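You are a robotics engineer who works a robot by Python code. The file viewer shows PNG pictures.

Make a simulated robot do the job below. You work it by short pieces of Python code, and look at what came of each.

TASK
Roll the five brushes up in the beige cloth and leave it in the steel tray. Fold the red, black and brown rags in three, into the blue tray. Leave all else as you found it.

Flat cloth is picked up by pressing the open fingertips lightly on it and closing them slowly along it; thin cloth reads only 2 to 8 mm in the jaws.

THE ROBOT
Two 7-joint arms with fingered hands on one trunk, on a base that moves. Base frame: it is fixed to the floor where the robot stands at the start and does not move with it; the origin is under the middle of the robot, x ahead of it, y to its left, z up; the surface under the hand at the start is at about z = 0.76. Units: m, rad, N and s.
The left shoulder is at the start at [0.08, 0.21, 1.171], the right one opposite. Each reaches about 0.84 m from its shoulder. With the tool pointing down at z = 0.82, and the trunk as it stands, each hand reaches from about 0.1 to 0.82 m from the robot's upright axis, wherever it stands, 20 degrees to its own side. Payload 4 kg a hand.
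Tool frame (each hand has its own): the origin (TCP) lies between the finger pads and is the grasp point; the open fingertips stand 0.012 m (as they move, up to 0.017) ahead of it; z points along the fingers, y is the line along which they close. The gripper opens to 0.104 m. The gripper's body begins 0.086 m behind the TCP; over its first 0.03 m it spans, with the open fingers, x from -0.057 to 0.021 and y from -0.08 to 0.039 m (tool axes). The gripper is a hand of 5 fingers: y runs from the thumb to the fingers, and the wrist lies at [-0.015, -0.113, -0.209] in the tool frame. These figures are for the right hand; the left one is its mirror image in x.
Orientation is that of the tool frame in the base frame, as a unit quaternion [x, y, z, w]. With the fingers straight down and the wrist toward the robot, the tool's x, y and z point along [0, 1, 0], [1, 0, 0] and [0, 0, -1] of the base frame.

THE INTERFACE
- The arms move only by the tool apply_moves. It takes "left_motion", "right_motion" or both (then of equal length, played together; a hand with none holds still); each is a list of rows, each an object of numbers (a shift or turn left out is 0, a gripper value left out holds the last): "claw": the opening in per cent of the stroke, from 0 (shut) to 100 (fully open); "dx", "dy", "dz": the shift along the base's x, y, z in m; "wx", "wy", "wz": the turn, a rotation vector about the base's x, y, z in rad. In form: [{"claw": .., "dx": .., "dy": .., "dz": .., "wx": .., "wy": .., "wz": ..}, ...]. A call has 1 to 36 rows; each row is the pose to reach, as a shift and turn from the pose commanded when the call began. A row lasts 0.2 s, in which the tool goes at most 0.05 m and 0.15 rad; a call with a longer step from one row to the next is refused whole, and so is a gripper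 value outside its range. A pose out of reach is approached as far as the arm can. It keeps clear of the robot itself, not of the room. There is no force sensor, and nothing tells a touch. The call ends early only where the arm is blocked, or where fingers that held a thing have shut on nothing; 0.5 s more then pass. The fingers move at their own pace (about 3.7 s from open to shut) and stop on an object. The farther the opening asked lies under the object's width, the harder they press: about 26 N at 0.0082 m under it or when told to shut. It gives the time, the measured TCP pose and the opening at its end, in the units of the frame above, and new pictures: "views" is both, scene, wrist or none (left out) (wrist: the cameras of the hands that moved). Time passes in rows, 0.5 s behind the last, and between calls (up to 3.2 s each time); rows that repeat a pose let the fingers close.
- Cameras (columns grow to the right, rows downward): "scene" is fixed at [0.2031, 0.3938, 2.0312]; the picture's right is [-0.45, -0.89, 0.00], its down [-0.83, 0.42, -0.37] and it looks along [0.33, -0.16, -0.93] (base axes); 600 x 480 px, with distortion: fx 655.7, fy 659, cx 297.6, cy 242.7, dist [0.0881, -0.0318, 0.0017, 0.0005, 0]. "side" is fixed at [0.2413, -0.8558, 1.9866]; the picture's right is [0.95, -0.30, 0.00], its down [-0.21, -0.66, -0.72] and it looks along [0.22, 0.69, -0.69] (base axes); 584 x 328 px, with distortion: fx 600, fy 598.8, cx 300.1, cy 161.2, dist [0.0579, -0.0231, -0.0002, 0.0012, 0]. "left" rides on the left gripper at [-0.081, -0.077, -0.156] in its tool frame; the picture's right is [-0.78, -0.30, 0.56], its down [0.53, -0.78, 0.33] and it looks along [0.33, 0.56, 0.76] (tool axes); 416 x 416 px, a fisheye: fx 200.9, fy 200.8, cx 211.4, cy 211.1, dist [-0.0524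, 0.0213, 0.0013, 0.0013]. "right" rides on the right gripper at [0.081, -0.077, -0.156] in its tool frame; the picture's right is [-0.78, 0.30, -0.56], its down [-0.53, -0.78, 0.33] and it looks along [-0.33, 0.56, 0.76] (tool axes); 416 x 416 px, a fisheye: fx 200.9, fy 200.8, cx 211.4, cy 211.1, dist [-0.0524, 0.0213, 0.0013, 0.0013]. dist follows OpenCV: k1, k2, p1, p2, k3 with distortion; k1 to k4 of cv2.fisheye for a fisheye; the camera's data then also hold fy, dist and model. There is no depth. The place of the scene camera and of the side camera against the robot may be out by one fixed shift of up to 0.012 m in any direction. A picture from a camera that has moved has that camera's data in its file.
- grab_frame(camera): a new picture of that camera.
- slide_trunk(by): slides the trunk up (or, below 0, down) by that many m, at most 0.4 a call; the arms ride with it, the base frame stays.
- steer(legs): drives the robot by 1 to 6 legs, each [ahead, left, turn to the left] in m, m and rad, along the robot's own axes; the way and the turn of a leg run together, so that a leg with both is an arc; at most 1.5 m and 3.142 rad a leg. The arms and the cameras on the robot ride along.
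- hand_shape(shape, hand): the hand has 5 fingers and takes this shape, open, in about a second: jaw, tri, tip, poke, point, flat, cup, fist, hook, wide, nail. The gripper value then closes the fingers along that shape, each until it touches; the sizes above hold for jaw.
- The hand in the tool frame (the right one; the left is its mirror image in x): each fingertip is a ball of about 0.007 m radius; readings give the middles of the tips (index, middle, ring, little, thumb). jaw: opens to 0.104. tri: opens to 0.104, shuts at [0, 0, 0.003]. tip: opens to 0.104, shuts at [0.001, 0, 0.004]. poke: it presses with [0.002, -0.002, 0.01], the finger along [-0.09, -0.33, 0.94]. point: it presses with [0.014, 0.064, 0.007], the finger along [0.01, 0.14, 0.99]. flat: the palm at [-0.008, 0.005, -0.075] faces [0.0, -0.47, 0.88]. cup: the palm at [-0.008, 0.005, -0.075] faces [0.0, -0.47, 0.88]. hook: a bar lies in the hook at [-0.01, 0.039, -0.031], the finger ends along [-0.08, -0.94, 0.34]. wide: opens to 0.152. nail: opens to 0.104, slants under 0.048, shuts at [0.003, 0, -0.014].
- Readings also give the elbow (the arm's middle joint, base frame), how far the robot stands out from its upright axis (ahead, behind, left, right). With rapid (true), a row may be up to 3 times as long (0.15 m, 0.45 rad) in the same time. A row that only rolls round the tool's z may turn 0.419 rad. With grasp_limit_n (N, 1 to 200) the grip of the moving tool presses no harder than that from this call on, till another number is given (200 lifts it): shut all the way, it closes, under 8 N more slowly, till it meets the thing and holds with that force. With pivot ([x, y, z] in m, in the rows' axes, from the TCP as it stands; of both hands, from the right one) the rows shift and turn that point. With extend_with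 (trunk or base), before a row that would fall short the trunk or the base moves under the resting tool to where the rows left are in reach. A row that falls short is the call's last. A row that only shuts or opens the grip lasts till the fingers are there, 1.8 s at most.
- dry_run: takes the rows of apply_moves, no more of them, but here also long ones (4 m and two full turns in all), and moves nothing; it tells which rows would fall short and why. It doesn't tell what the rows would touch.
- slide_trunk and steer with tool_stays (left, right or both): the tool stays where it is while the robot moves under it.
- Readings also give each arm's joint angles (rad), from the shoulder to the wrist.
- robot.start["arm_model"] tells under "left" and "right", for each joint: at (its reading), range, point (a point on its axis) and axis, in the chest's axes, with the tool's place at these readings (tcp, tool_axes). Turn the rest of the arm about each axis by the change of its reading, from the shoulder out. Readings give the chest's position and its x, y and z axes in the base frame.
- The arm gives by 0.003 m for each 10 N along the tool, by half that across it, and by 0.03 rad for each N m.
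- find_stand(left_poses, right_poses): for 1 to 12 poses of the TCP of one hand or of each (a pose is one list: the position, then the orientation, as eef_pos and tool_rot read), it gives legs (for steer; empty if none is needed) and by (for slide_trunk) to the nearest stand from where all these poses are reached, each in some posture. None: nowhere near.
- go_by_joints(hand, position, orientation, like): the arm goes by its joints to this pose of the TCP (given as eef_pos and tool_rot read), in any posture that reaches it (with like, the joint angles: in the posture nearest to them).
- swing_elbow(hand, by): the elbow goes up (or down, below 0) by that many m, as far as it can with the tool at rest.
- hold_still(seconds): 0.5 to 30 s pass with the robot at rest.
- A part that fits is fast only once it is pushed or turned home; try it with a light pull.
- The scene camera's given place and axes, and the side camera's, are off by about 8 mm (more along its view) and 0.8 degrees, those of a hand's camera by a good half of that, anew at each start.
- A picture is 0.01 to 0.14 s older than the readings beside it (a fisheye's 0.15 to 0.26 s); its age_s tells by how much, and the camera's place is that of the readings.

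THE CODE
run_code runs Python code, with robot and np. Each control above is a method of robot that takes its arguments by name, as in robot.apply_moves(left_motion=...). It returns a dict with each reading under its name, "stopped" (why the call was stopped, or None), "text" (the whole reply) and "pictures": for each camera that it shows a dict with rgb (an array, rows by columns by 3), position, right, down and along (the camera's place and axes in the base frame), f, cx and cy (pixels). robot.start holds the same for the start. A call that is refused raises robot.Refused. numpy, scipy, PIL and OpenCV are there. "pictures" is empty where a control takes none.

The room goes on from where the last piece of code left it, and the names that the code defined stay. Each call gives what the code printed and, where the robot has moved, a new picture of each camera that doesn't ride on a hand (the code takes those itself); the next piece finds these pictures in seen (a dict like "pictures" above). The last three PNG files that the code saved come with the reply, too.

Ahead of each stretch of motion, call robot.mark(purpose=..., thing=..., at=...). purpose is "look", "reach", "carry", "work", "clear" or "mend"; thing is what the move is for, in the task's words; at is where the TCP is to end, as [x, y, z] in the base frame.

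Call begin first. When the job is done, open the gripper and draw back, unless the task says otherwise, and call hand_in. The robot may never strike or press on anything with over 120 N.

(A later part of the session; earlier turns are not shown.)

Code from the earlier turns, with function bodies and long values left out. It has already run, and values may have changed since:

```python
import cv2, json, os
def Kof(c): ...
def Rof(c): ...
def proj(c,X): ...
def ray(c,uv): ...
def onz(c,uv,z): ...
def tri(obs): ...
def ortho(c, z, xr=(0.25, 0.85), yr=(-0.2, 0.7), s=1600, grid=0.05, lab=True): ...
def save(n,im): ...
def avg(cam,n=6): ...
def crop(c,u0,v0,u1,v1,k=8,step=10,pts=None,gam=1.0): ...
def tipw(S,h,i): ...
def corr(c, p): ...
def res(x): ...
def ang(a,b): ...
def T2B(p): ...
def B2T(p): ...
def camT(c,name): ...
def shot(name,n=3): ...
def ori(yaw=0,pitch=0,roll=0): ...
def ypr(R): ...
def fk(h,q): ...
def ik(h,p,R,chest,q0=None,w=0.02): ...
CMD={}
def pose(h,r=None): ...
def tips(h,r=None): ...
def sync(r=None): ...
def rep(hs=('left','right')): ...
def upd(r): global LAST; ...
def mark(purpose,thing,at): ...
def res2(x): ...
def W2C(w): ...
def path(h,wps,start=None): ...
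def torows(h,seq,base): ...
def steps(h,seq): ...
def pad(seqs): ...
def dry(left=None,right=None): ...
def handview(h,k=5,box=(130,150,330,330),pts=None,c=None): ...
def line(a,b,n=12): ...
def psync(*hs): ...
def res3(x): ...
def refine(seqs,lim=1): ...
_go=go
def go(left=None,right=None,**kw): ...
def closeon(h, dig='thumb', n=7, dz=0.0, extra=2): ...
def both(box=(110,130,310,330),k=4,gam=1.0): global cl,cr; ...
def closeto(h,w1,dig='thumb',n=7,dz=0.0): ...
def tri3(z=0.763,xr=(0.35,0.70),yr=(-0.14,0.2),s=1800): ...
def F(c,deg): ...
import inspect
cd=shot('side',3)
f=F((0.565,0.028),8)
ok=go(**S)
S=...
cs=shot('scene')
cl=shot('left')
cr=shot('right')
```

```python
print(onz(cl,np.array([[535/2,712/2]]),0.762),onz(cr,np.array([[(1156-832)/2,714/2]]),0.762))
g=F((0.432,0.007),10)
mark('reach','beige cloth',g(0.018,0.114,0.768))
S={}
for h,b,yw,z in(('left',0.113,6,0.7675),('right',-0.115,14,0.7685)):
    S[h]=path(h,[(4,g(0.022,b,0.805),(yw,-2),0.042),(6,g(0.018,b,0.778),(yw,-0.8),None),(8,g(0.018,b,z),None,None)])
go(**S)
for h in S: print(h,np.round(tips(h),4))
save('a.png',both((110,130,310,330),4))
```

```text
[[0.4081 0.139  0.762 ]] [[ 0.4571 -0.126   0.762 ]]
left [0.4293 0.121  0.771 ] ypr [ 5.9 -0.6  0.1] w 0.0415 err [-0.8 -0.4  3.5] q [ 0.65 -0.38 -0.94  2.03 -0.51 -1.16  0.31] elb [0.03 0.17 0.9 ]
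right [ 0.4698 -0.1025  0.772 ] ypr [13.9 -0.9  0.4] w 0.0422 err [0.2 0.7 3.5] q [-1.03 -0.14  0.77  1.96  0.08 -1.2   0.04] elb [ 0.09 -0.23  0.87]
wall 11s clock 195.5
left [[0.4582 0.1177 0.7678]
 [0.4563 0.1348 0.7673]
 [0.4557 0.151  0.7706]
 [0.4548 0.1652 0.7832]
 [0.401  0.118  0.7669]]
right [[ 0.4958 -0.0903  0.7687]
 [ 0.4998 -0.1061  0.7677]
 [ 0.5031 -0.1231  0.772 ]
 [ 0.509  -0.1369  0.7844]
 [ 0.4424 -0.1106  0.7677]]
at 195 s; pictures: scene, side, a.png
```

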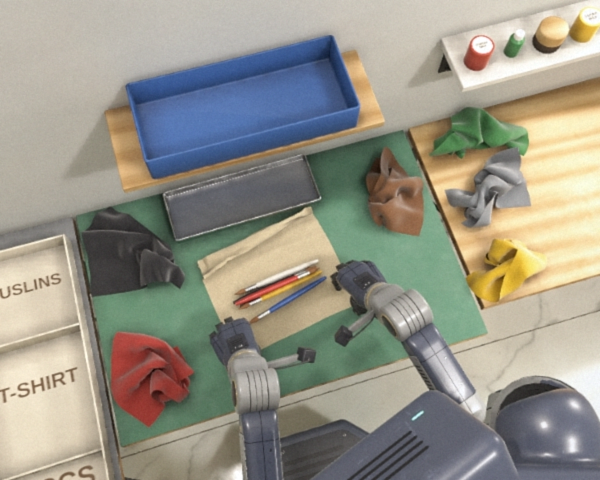

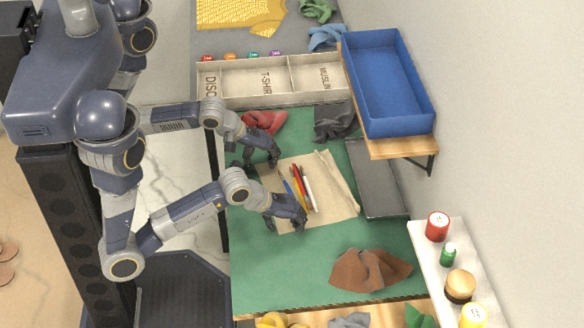

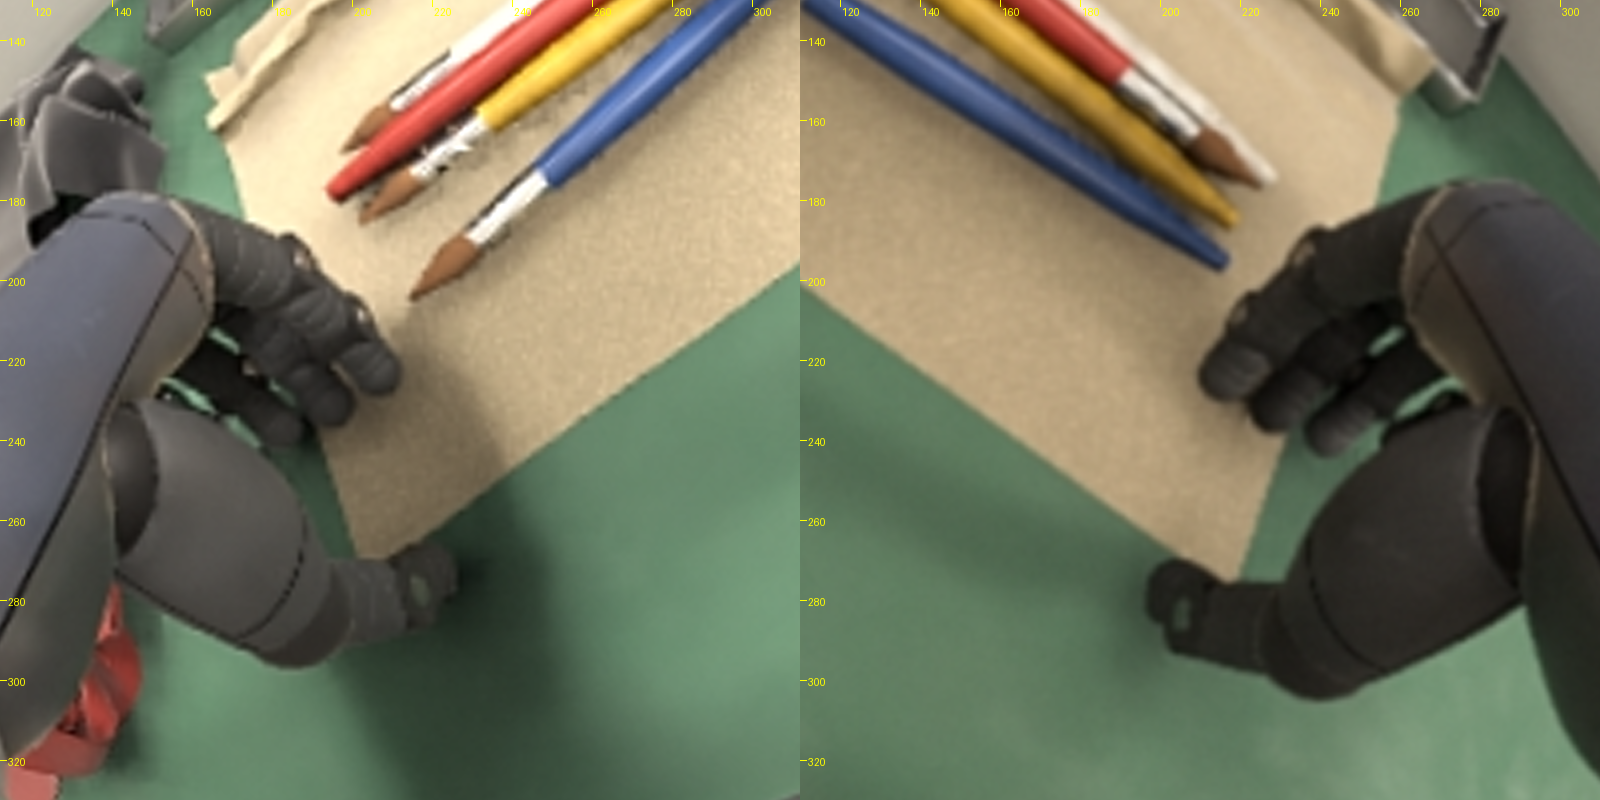

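```python
mark('work','beige cloth',g(-0.002,0.113,0.78))
S={}
for h,yw in(('left',6),('right',14)):
    s=closeto(h,0.0,'thumb',11)
    S[h]=[(p,ori(yw,-0.8+min(1,(i+1)/2)*0.9),c) for i,(p,R,c) in enumerate(s)]
go(**S,grasp_limit_n=20)
for h in S: print(h,np.round(tips(h),4))
save('a.png',both((110,130,310,330),4))
```

```text
left [0.4097 0.1191 0.7713] ypr [ 5.9 -0.3  0.2] w 0.0000 err [ 0.4 -0.1  3.7] q [ 0.6  -0.47 -0.88  2.07 -0.55 -1.13  0.3 ] elb [0.   0.16 0.91]
right [ 0.4504 -0.107   0.7724] ypr [13.9 -0.3  0.4] w 0.0000 err [1.1 1.2 3.8] q [-1.02 -0.22  0.72  2.02  0.09 -1.2   0.11] elb [ 0.08 -0.25  0.88]
wall 43s clock 198.2
left [[0.4191 0.1135 0.7677]
 [0.414  0.1311 0.768 ]
 [0.4075 0.1468 0.7706]
 [0.4105 0.1624 0.7834]
 [0.4076 0.1192 0.7675]]
right [[ 0.455  -0.0995  0.7672]
 [ 0.4579 -0.1161  0.768 ]
 [ 0.4573 -0.1327  0.7718]
 [ 0.4649 -0.1479  0.7845]
 [ 0.4467 -0.1081  0.7689]]
at 199 s; pictures: scene, side, a.png
```

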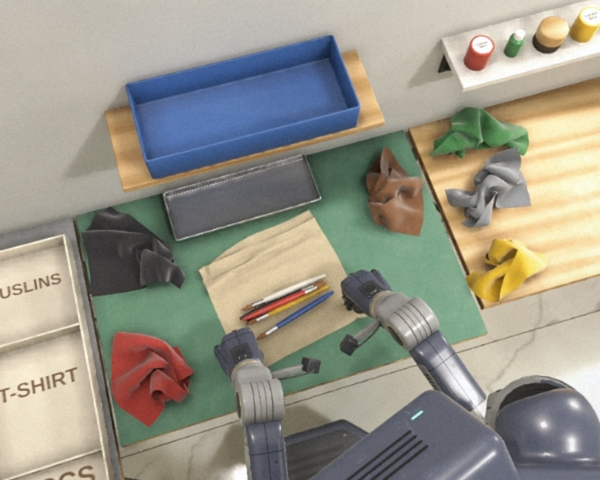

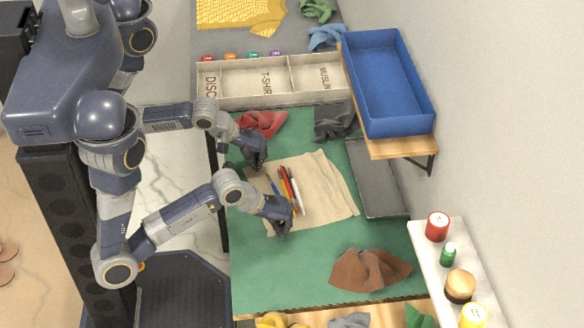

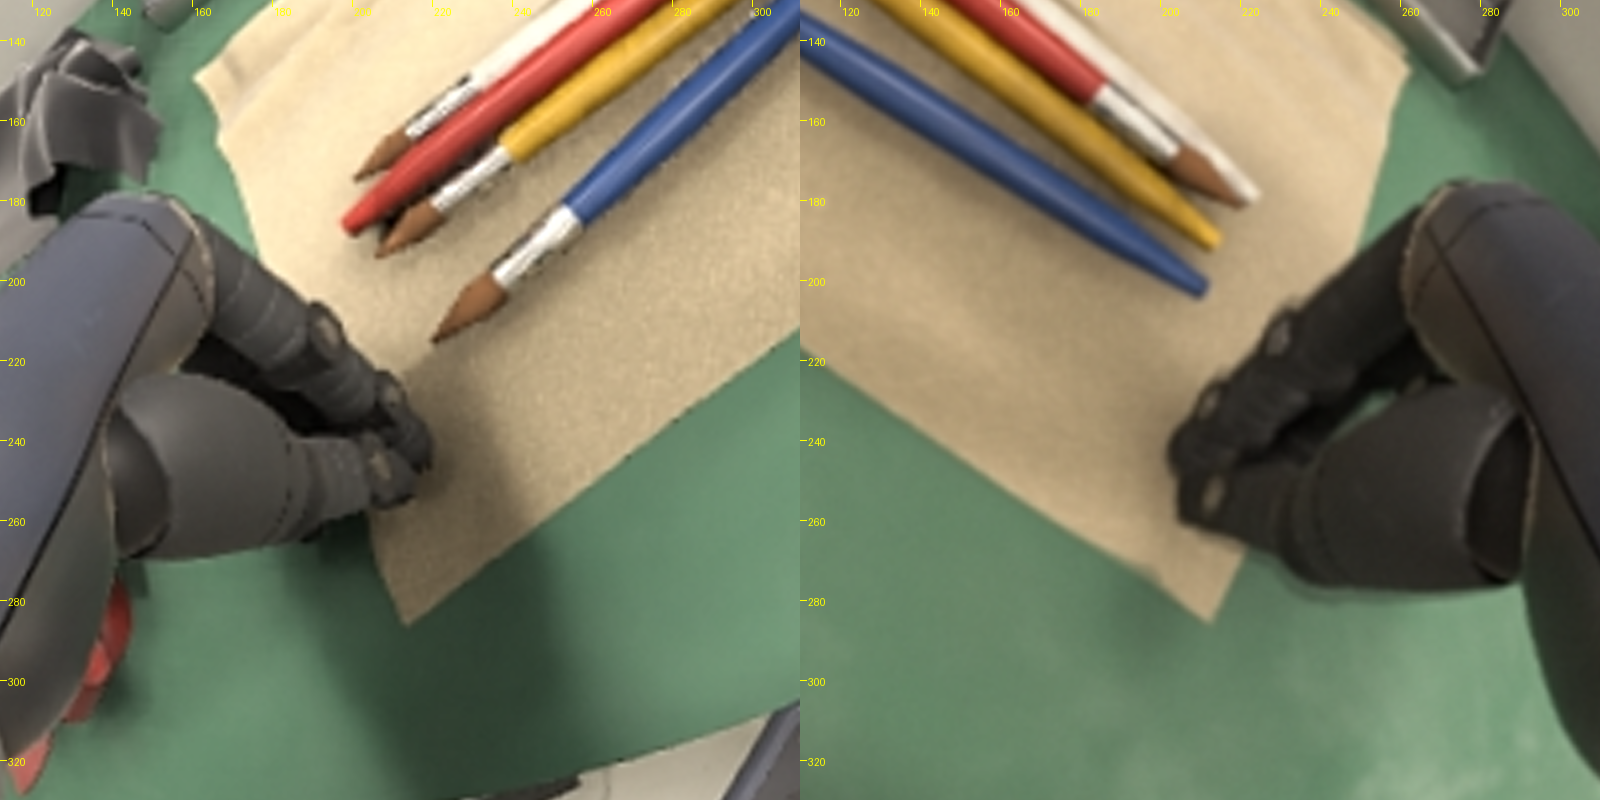

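```python
cs=shot('scene')
print(onz(cl,np.array([[214,286.3],[220,215],[205.5,194],[197.5,187]]),0.762),onz(cr,np.array([[212.8,285.8],[211,202]]),0.762))
save('a.png',tri3(0.763,(0.34,0.70),(-0.16,0.2),1500))
```

```text
[[0.3724 0.1278 0.762 ]
 [0.4431 0.1009 0.762 ]
 [0.4787 0.1118 0.762 ]
 [0.4954 0.1204 0.762 ]] [[ 0.4255 -0.1295  0.762 ]
 [ 0.4977 -0.0778  0.762 ]]
at 199 s; pictures: a.png
```

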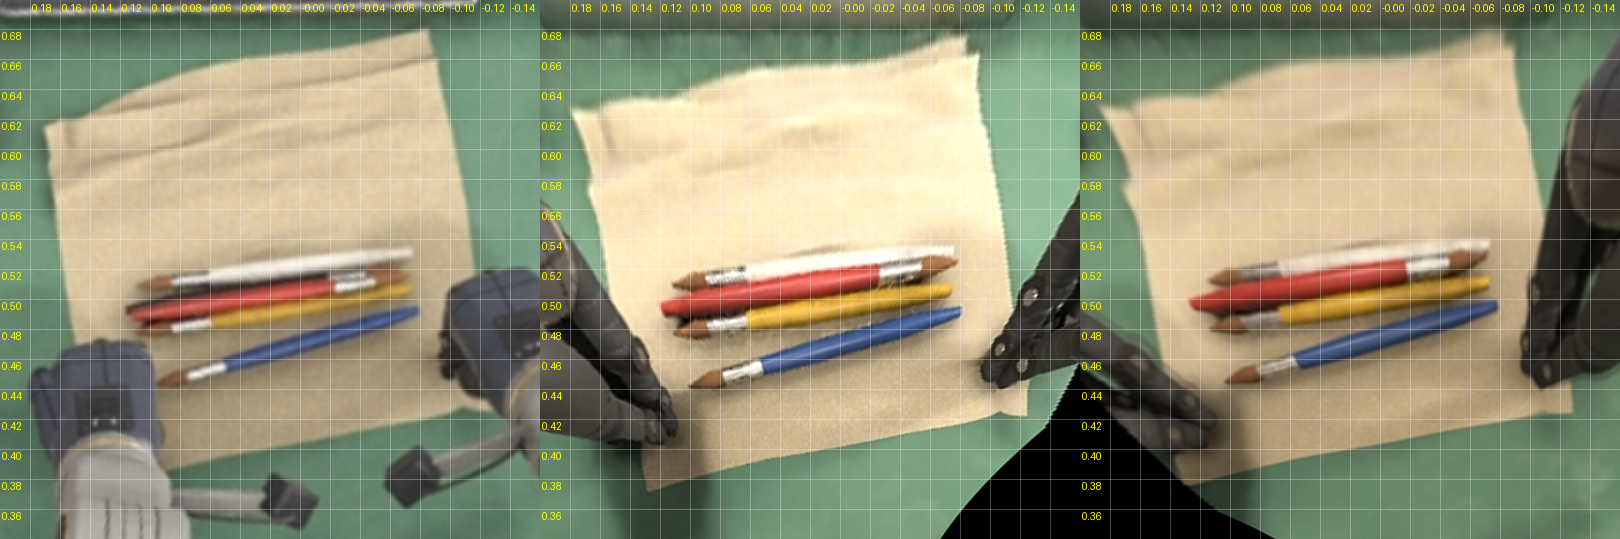

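```python
g=F((0.399,-0.0005),11.3)
mark('mend','beige cloth',g(0.020,0.113,0.767))
S={}
for h,b,yw,z in(('left',0.114,7,0.7662),('right',-0.114,15,0.7672)):
    p=CMD[h][0].copy();p[2]=0.777
    S[h]=path(h,[(1,p,None,0.0),(8,g(0.020,b,0.778),(yw,-2.2),0.042),(9,g(0.020,b,0.7745),None,None),(11,g(0.020,b,z),None,None)])
go(**S)
for h in S: print(h,np.round(tips(h),4))
save('a.png',both((110,130,310,330),4))
```

```text
left [0.3955 0.1151 0.7715] ypr [ 6.8 -1.9 -0.2] w 0.0406 err [-0.7 -0.1  5.3] q [ 0.49 -0.52 -0.82  2.09 -0.61 -1.07  0.38] elb [-0.01  0.17  0.92]
right [ 0.4407 -0.1074  0.7727] ypr [14.9 -1.9 -0.1] w 0.0400 err [-0.3  0.9  5.5] q [-1.01 -0.3   0.67  2.05  0.09 -1.14  0.15] elb [ 0.07 -0.27  0.89]
wall 24s clock 201.6
left [[0.4236 0.1116 0.7688]
 [0.4221 0.1288 0.7689]
 [0.4205 0.1458 0.7721]
 [0.4202 0.1617 0.7843]
 [0.3677 0.1118 0.7674]]
right [[ 0.4667 -0.0942  0.7693]
 [ 0.4705 -0.1109  0.7703]
 [ 0.4756 -0.1257  0.7738]
 [ 0.4817 -0.1404  0.7862]
 [ 0.4134 -0.1154  0.7685]]
at 202 s; pictures: scene, side, a.png
```

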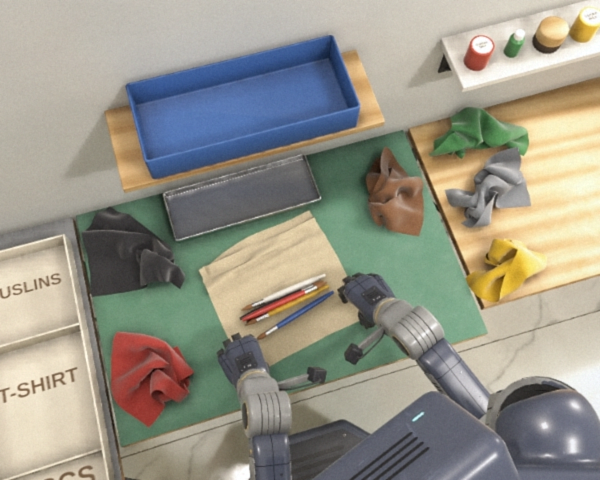

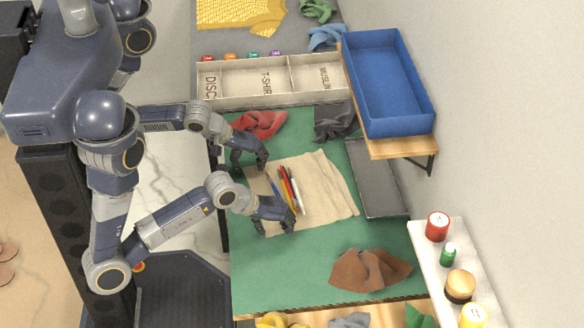

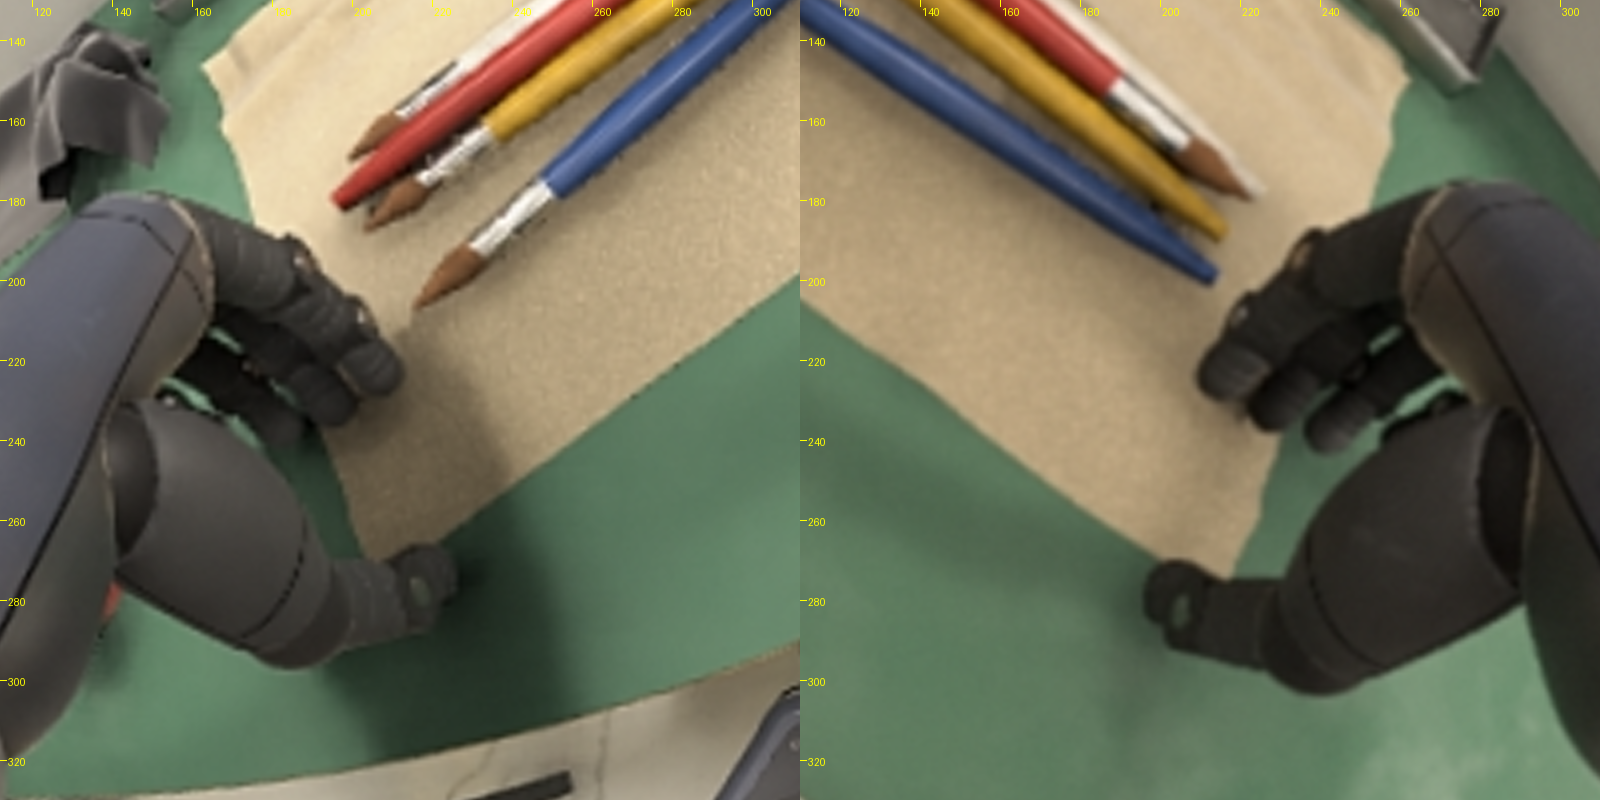

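```python
mark('work','beige cloth',g(0.041,0.113,0.77))
S={}
for h,yw,pt in(('left',7,-1.6),('right',15,-1.7)):
    s=closeto(h,0.0,'fingers',11)
    S[h]=[(p,ori(yw,-2.2+min(1,(i+1)/2)*(pt+2.2)),c) for i,(p,R,c) in enumerate(s)]
go(**S,grasp_limit_n=20)
for h in S: print(h,np.round(tips(h),4))
save('a.png',both((110,130,310,330),4))
```

```text
left [0.4168 0.1173 0.7699] ypr [ 7.2 -2.  -0.3] w 0.0065 err [-0.3 -0.5  3.6] q [ 0.54 -0.43 -0.86  2.05 -0.57 -1.11  0.39] elb [0.01 0.18 0.9 ]
right [ 0.4609 -0.1028  0.7708] ypr [14.9 -2.3  0.1] w 0.0077 err [-0.4  0.2  3.5] q [-1.01 -0.21  0.71  1.99  0.09 -1.14  0.08] elb [ 0.08 -0.25  0.88]
wall 55s clock 204.3
left [[0.4282 0.1125 0.767 ]
 [0.4208 0.129  0.7689]
 [0.419  0.1457 0.7687]
 [0.4182 0.1608 0.7818]
 [0.4136 0.1155 0.7687]]
right [[ 0.4689 -0.0938  0.7685]
 [ 0.4709 -0.1102  0.7694]
 [ 0.4743 -0.1273  0.7708]
 [ 0.4796 -0.1418  0.7829]
 [ 0.4586 -0.1024  0.772 ]]
at 204 s; pictures: scene, side, a.png
```

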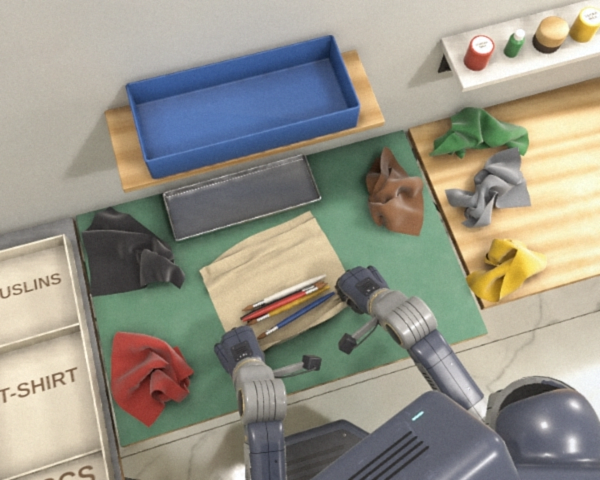

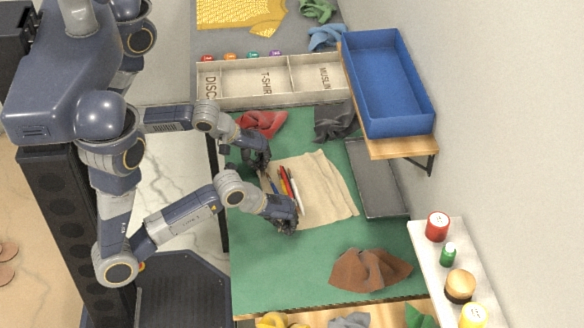

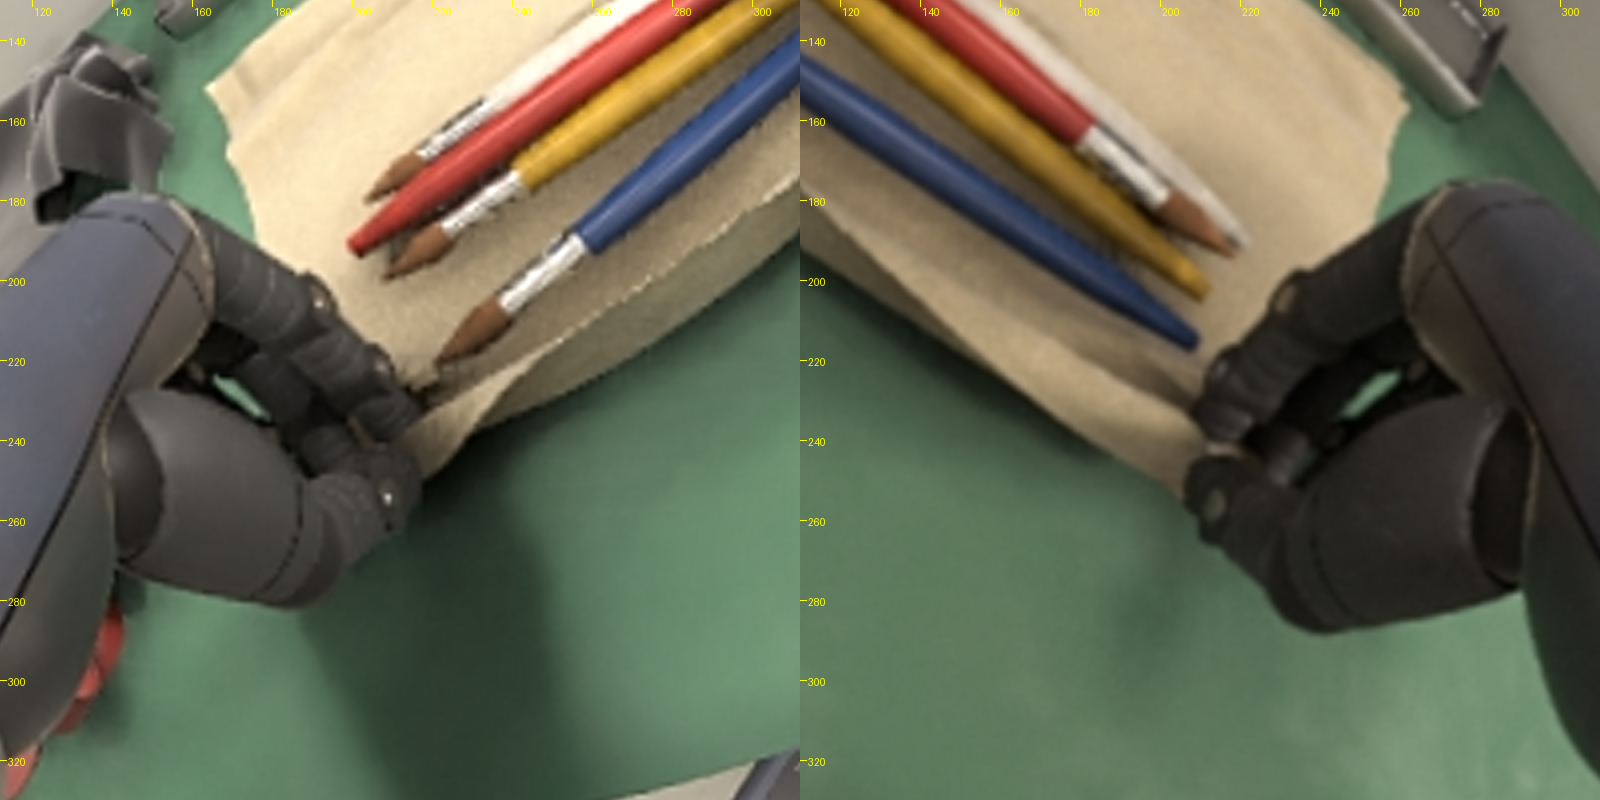

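```python
mark('work','beige cloth',(0.392,0.131,0.79))
L=path('left',[(2,(0.415,0.119,0.781),None,0.0),(8,(0.388,0.133,0.787),(-1,-2),None)])
R_=path('right',[(2,(0.457,-0.102,0.782),None,0.0),(8,(0.402,-0.092,0.788),(8,-2),None)])
go(L,R_)
cs=shot('scene')
im=both((110,130,310,330),4)
save('a.png',tri3(0.765,(0.34,0.70),(-0.16,0.2),1500));save('b.png',im)
```

```text
left [0.3871 0.1323 0.7871] ypr [-1.1 -1.9  0.2] w 0.0028 err [-0.9 -0.7  0.1] q [ 0.41 -0.55 -0.65  2.2  -0.4  -1.06  0.11] elb [-0.03  0.18  0.92]
right [ 0.4021 -0.0921  0.7879] ypr [ 7.9 -1.9  0.2] w 0.0043 err [ 0.1 -0.1 -0.1] q [-1.04 -0.4   0.47  2.18 -0.14 -1.22  0.52] elb [ 0.06 -0.3   0.9 ]
wall 30s clock 206.4
at 207 s; pictures: scene, side, a.png, b.png
```

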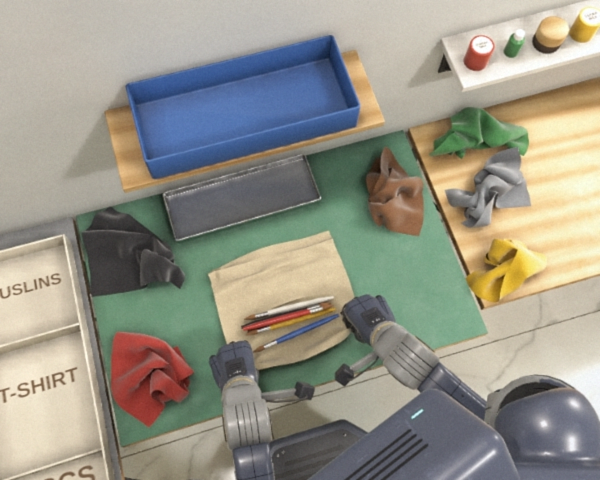

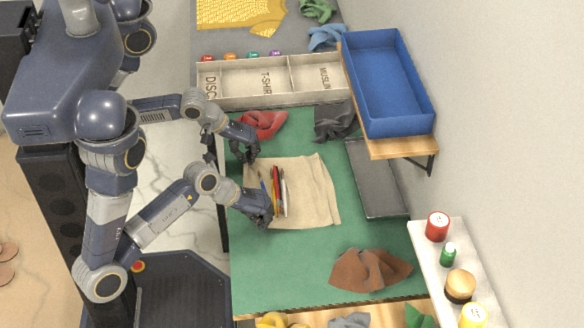

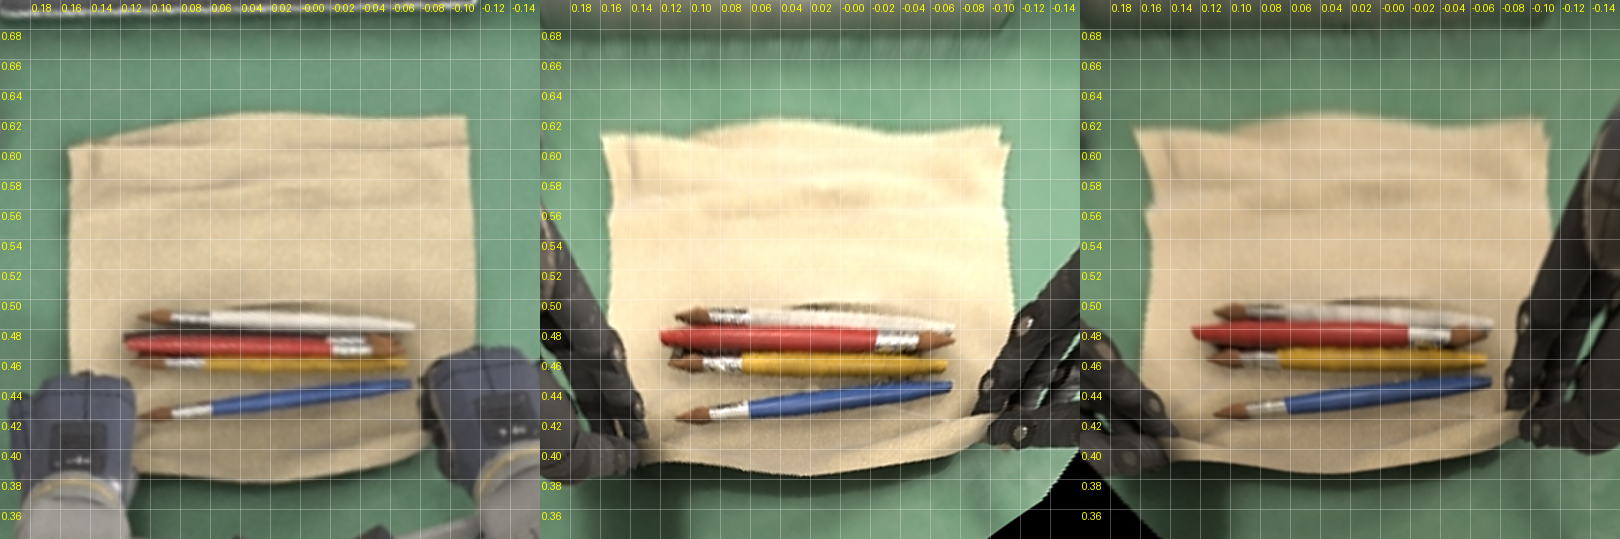

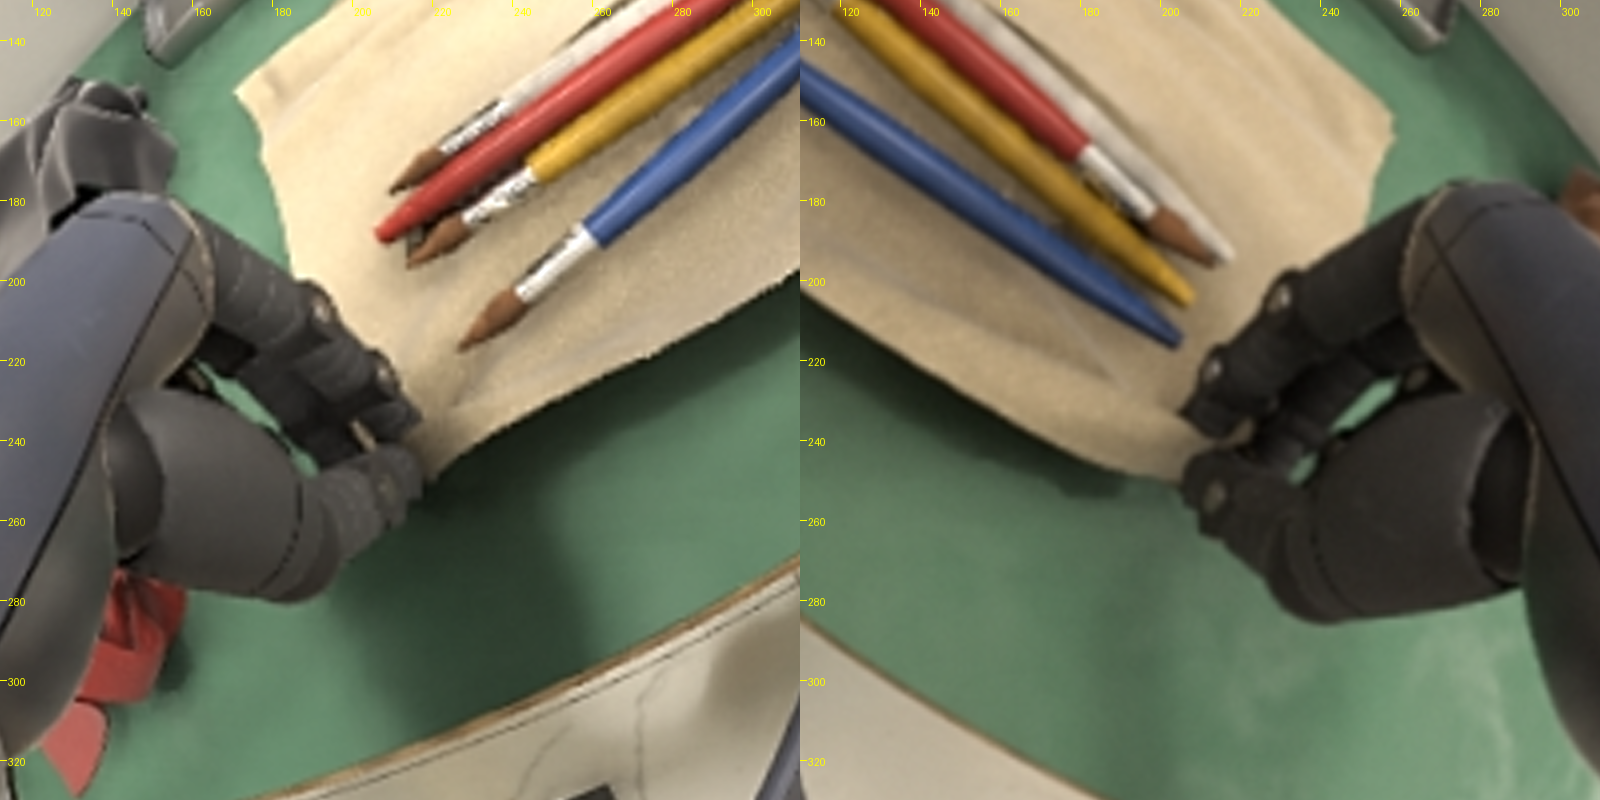

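```python
mark('work','beige cloth',(0.512,0.135,0.79))
L=path('left',[(3,(0.412,0.134,0.812),(-2,0),None),(6,(0.447,0.135,0.822),(-3,4),None),(9,(0.485,0.135,0.812),(-4,9),None),(13,(0.514,0.135,0.789),(-4,14),None)])
R_=path('right',[(3,(0.420,-0.092,0.810),(7,0),None),(6,(0.450,-0.093,0.820),(6,4),None),(9,(0.485,-0.093,0.811),(5,9),None),(13,(0.514,-0.093,0.789),(5,14),None)])
dry(L,R_)
go(L,R_)
cs=shot('scene')
im=both((110,130,310,330),4)
save('a.png',tri3(0.775,(0.36,0.68),(-0.16,0.2),1500));save('b.png',im)
```

```text
{'left': array([0.014, 0.032]), 'right': array([0.013, 0.032])} 13
every row is in reach
left fingertips at the last pose, as now bent (base frame): [[0.59, 0.329, 0.783], [0.591, 0.346, 0.786], [0.593, 0.363, 0.787], [0.602, 0.376, 0.799], [0.581, 0.336, 0.789]]
right fingertips at the last pose, as now bent (base frame): [[0.552, 0.12, 0.782], [0.548, 0.101, 0.784], [0.544, 0.086, 0.788], [0.548, 0.07, 0.799], [0.542, 0.114, 0.789]]
left [0.5138 0.1351 0.7888] ypr [-4.1 14.2  0.1] w 0.0025 err [-0.2  0.1 -0.2] q [ 0.44  0.39 -0.84  1.72  0.14 -1.6   0.39] elb [0.22 0.29 0.89]
right [ 0.5143 -0.0924  0.7884] ypr [ 5.  14.1 -0.1] w 0.0040 err [ 0.3  0.6 -0.6] q [-0.83  0.37  0.74  1.71 -0.24 -1.57 -0.08] elb [ 0.19 -0.11  0.88]
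wall 44s clock 209.7
at 211 s; pictures: scene, side, a.png, b.png
```

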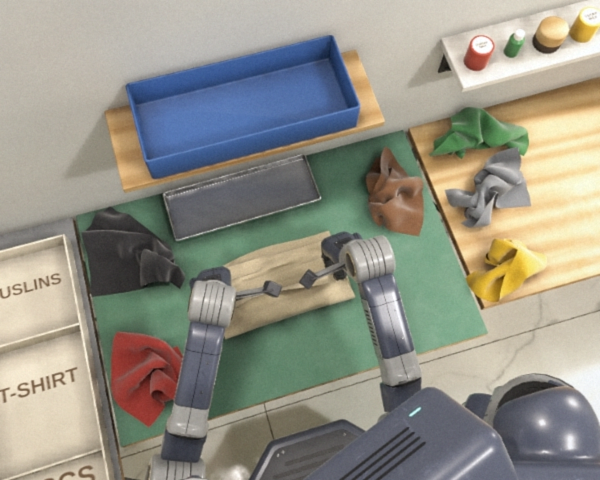

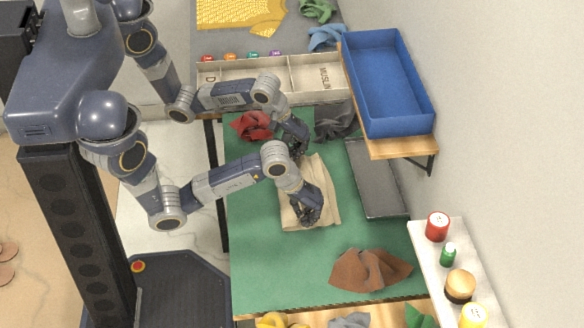

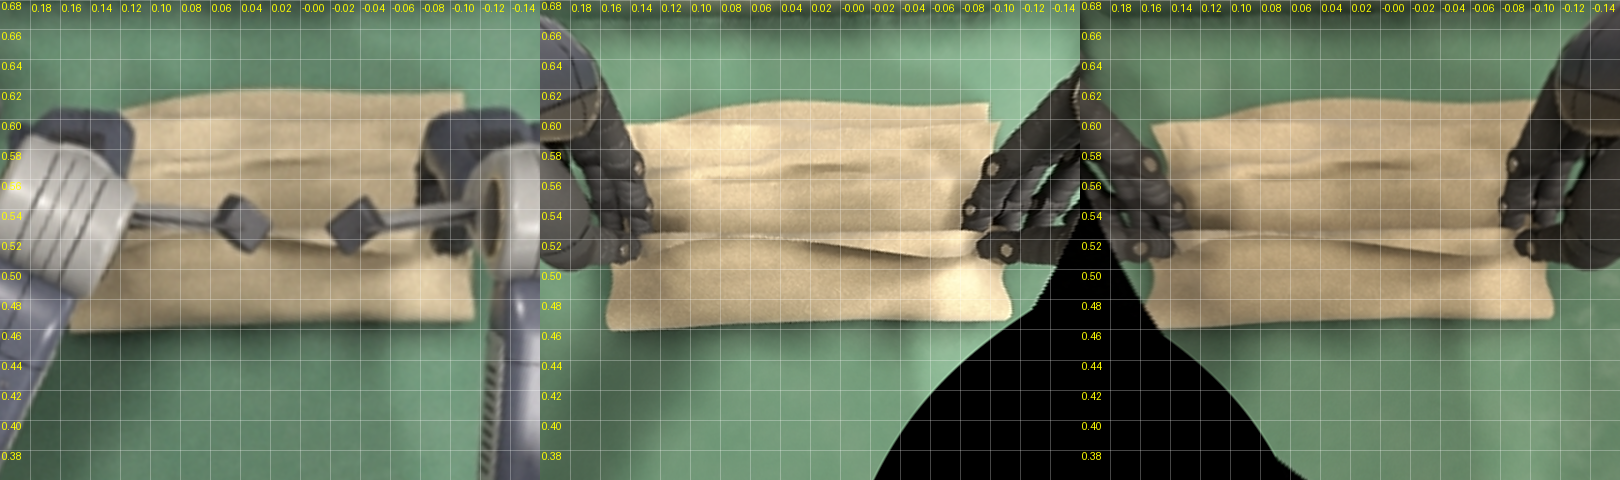

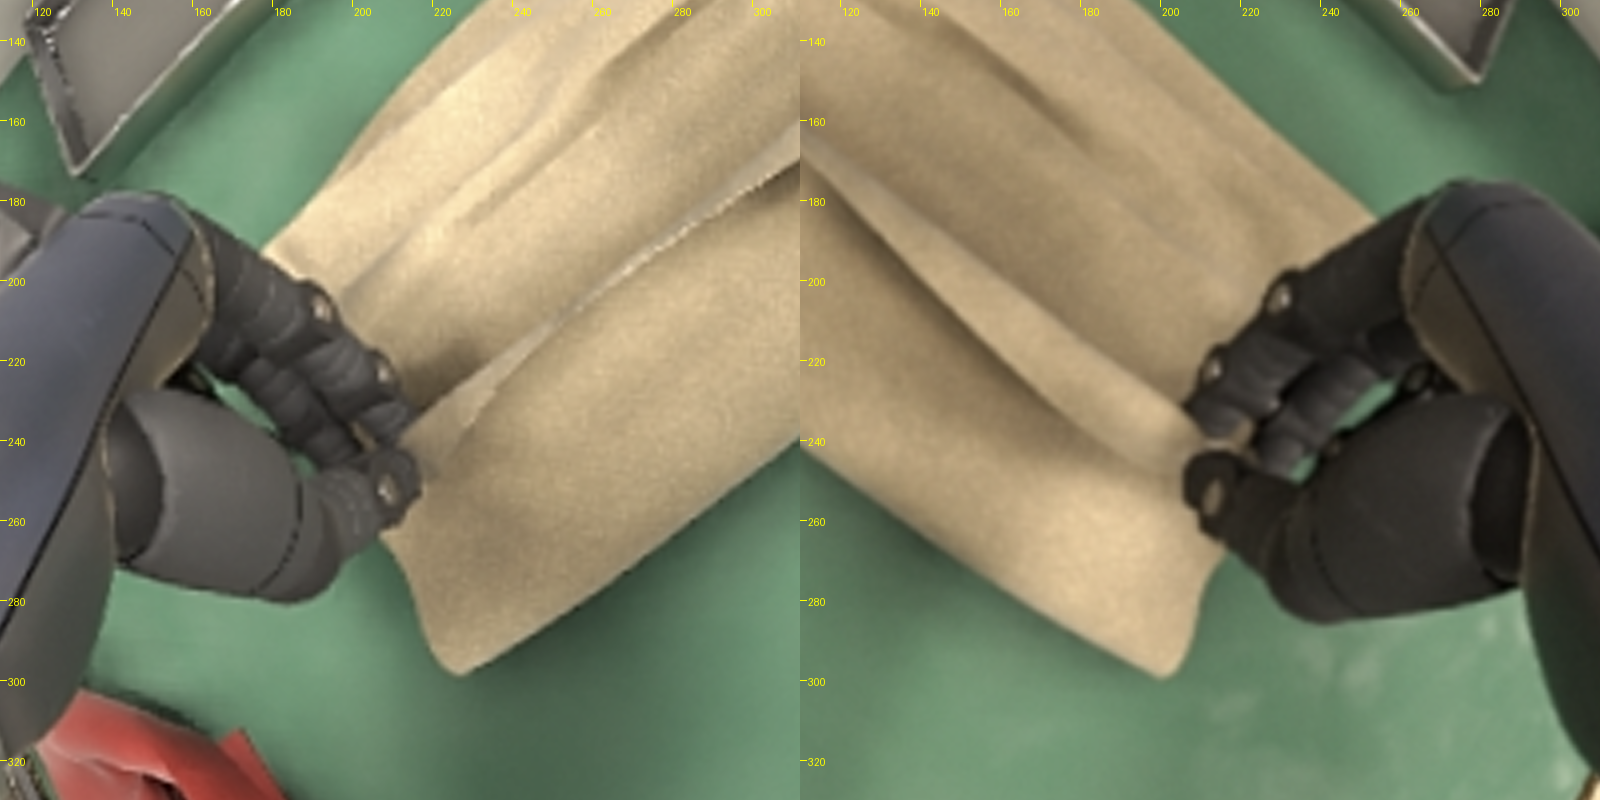

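```python
cd=shot('side',6)
uv=proj(cd,np.array([[0.5,0.0,0.77]]))[0];print(uv)
save('a.png',crop(cd,uv[0]-50,uv[1]-50,uv[0]+50,uv[1]+45,k=10))
save('c.png',np.hstack([cv2.resize(c['rgb'],None,fx=2,fy=2,interpolation=cv2.INTER_CUBIC) for c in (cl,cr)]))
save('b.png',np.hstack([ortho(c,z,(0.44,0.64),(-0.14,0.18),1600,0.02) for z in(0.762,) for c in (cs,cl,cr)]))
```

```text
[289.763  194.5663]
at 211 s; pictures: a.png, c.png, b.png
```

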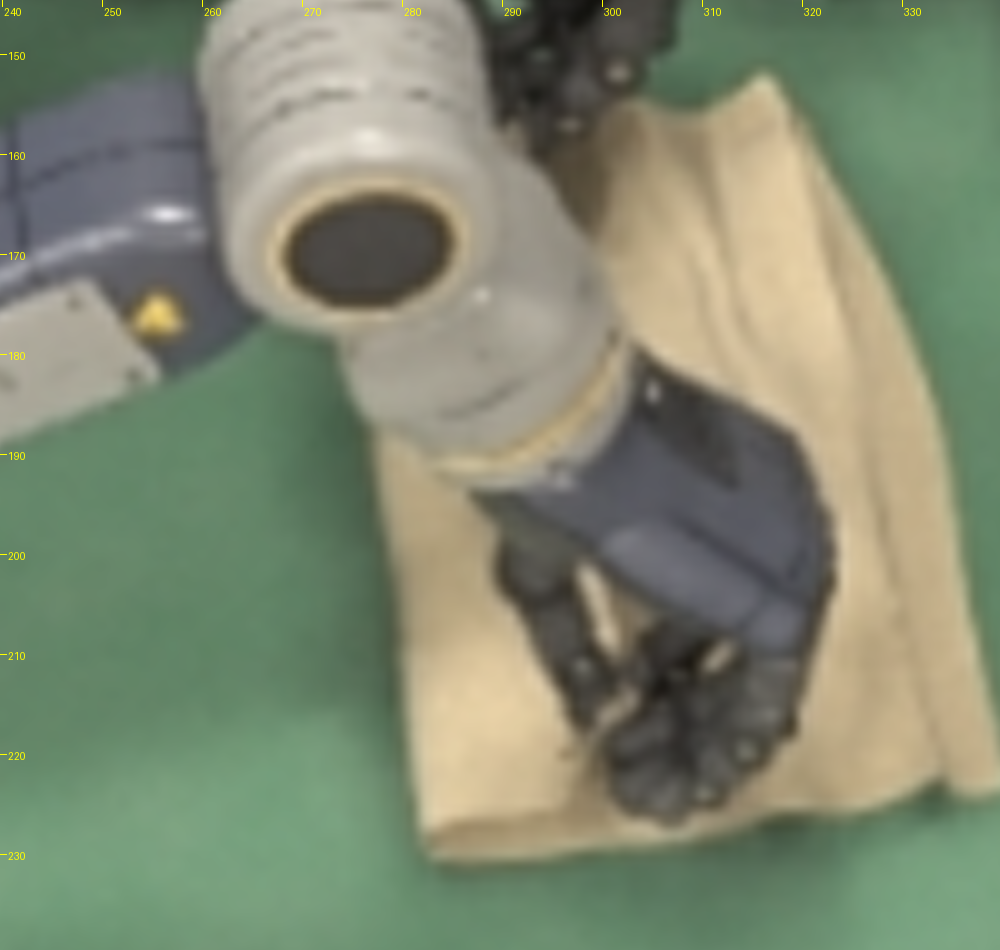

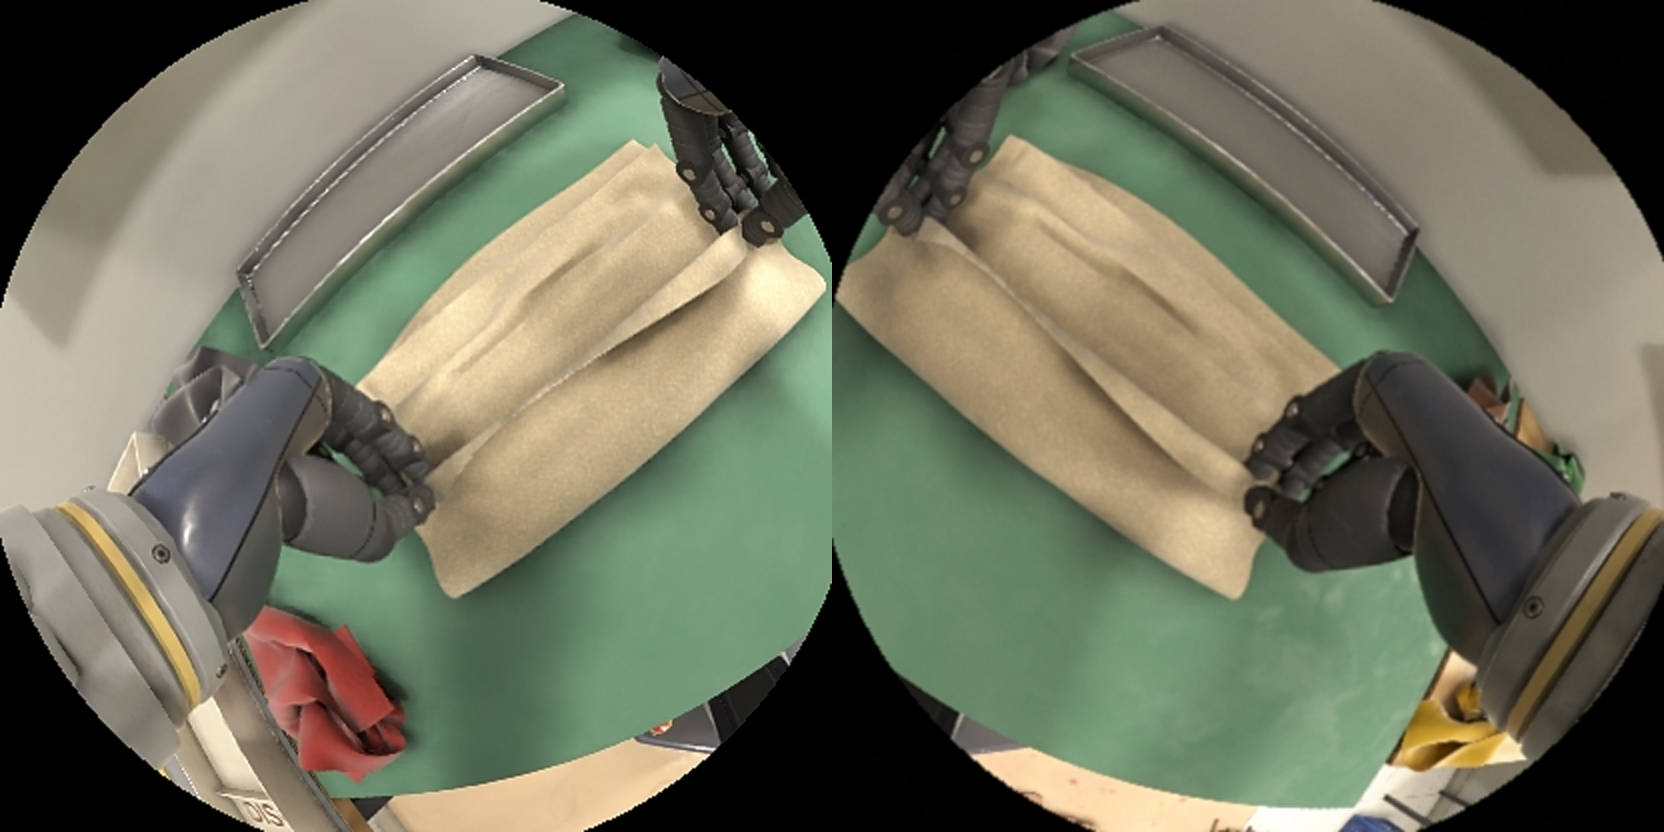

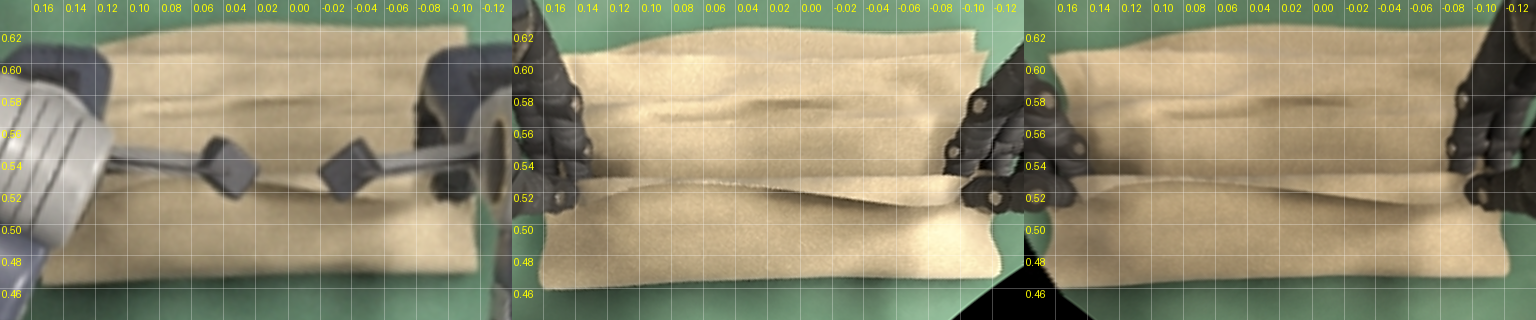

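```python
mark('reach','beige cloth',(0.598,0.135,0.785))
S={}
for h,v,yw,ue in(('left',0.135,-4,0.591),('right',-0.091,5,0.603)):
    S[h]=path(h,[(2,(0.518,v,0.781),(yw,9),0.0),(6,(0.536,v,0.781),(yw,2),0.028),(11,(ue,v,0.786),(yw,-2.6),0.041)])
go(**S)
cs=shot('scene')
im=both((110,130,310,330),4)
save('a.png',tri3(0.765,(0.42,0.68),(-0.16,0.2),1500));save('b.png',im)
```

```text
left [0.5906 0.1351 0.7862] ypr [-4.2 -2.2  0. ] w 0.0406 err [-0.4  0.1  0.2] q [ 0.44  0.38 -0.84  1.62  0.04 -1.23  0.39] elb [0.22 0.29 0.89]
right [ 0.6032 -0.0901  0.7858] ypr [ 5.1 -2.4 -0.2] w 0.0412 err [ 0.2  0.9 -0.2] q [-0.76  0.4   0.73  1.56 -0.21 -1.17 -0.11] elb [ 0.2  -0.11  0.89]
wall 26s clock 213.3
at 213 s; pictures: scene, side, a.png, b.png
```

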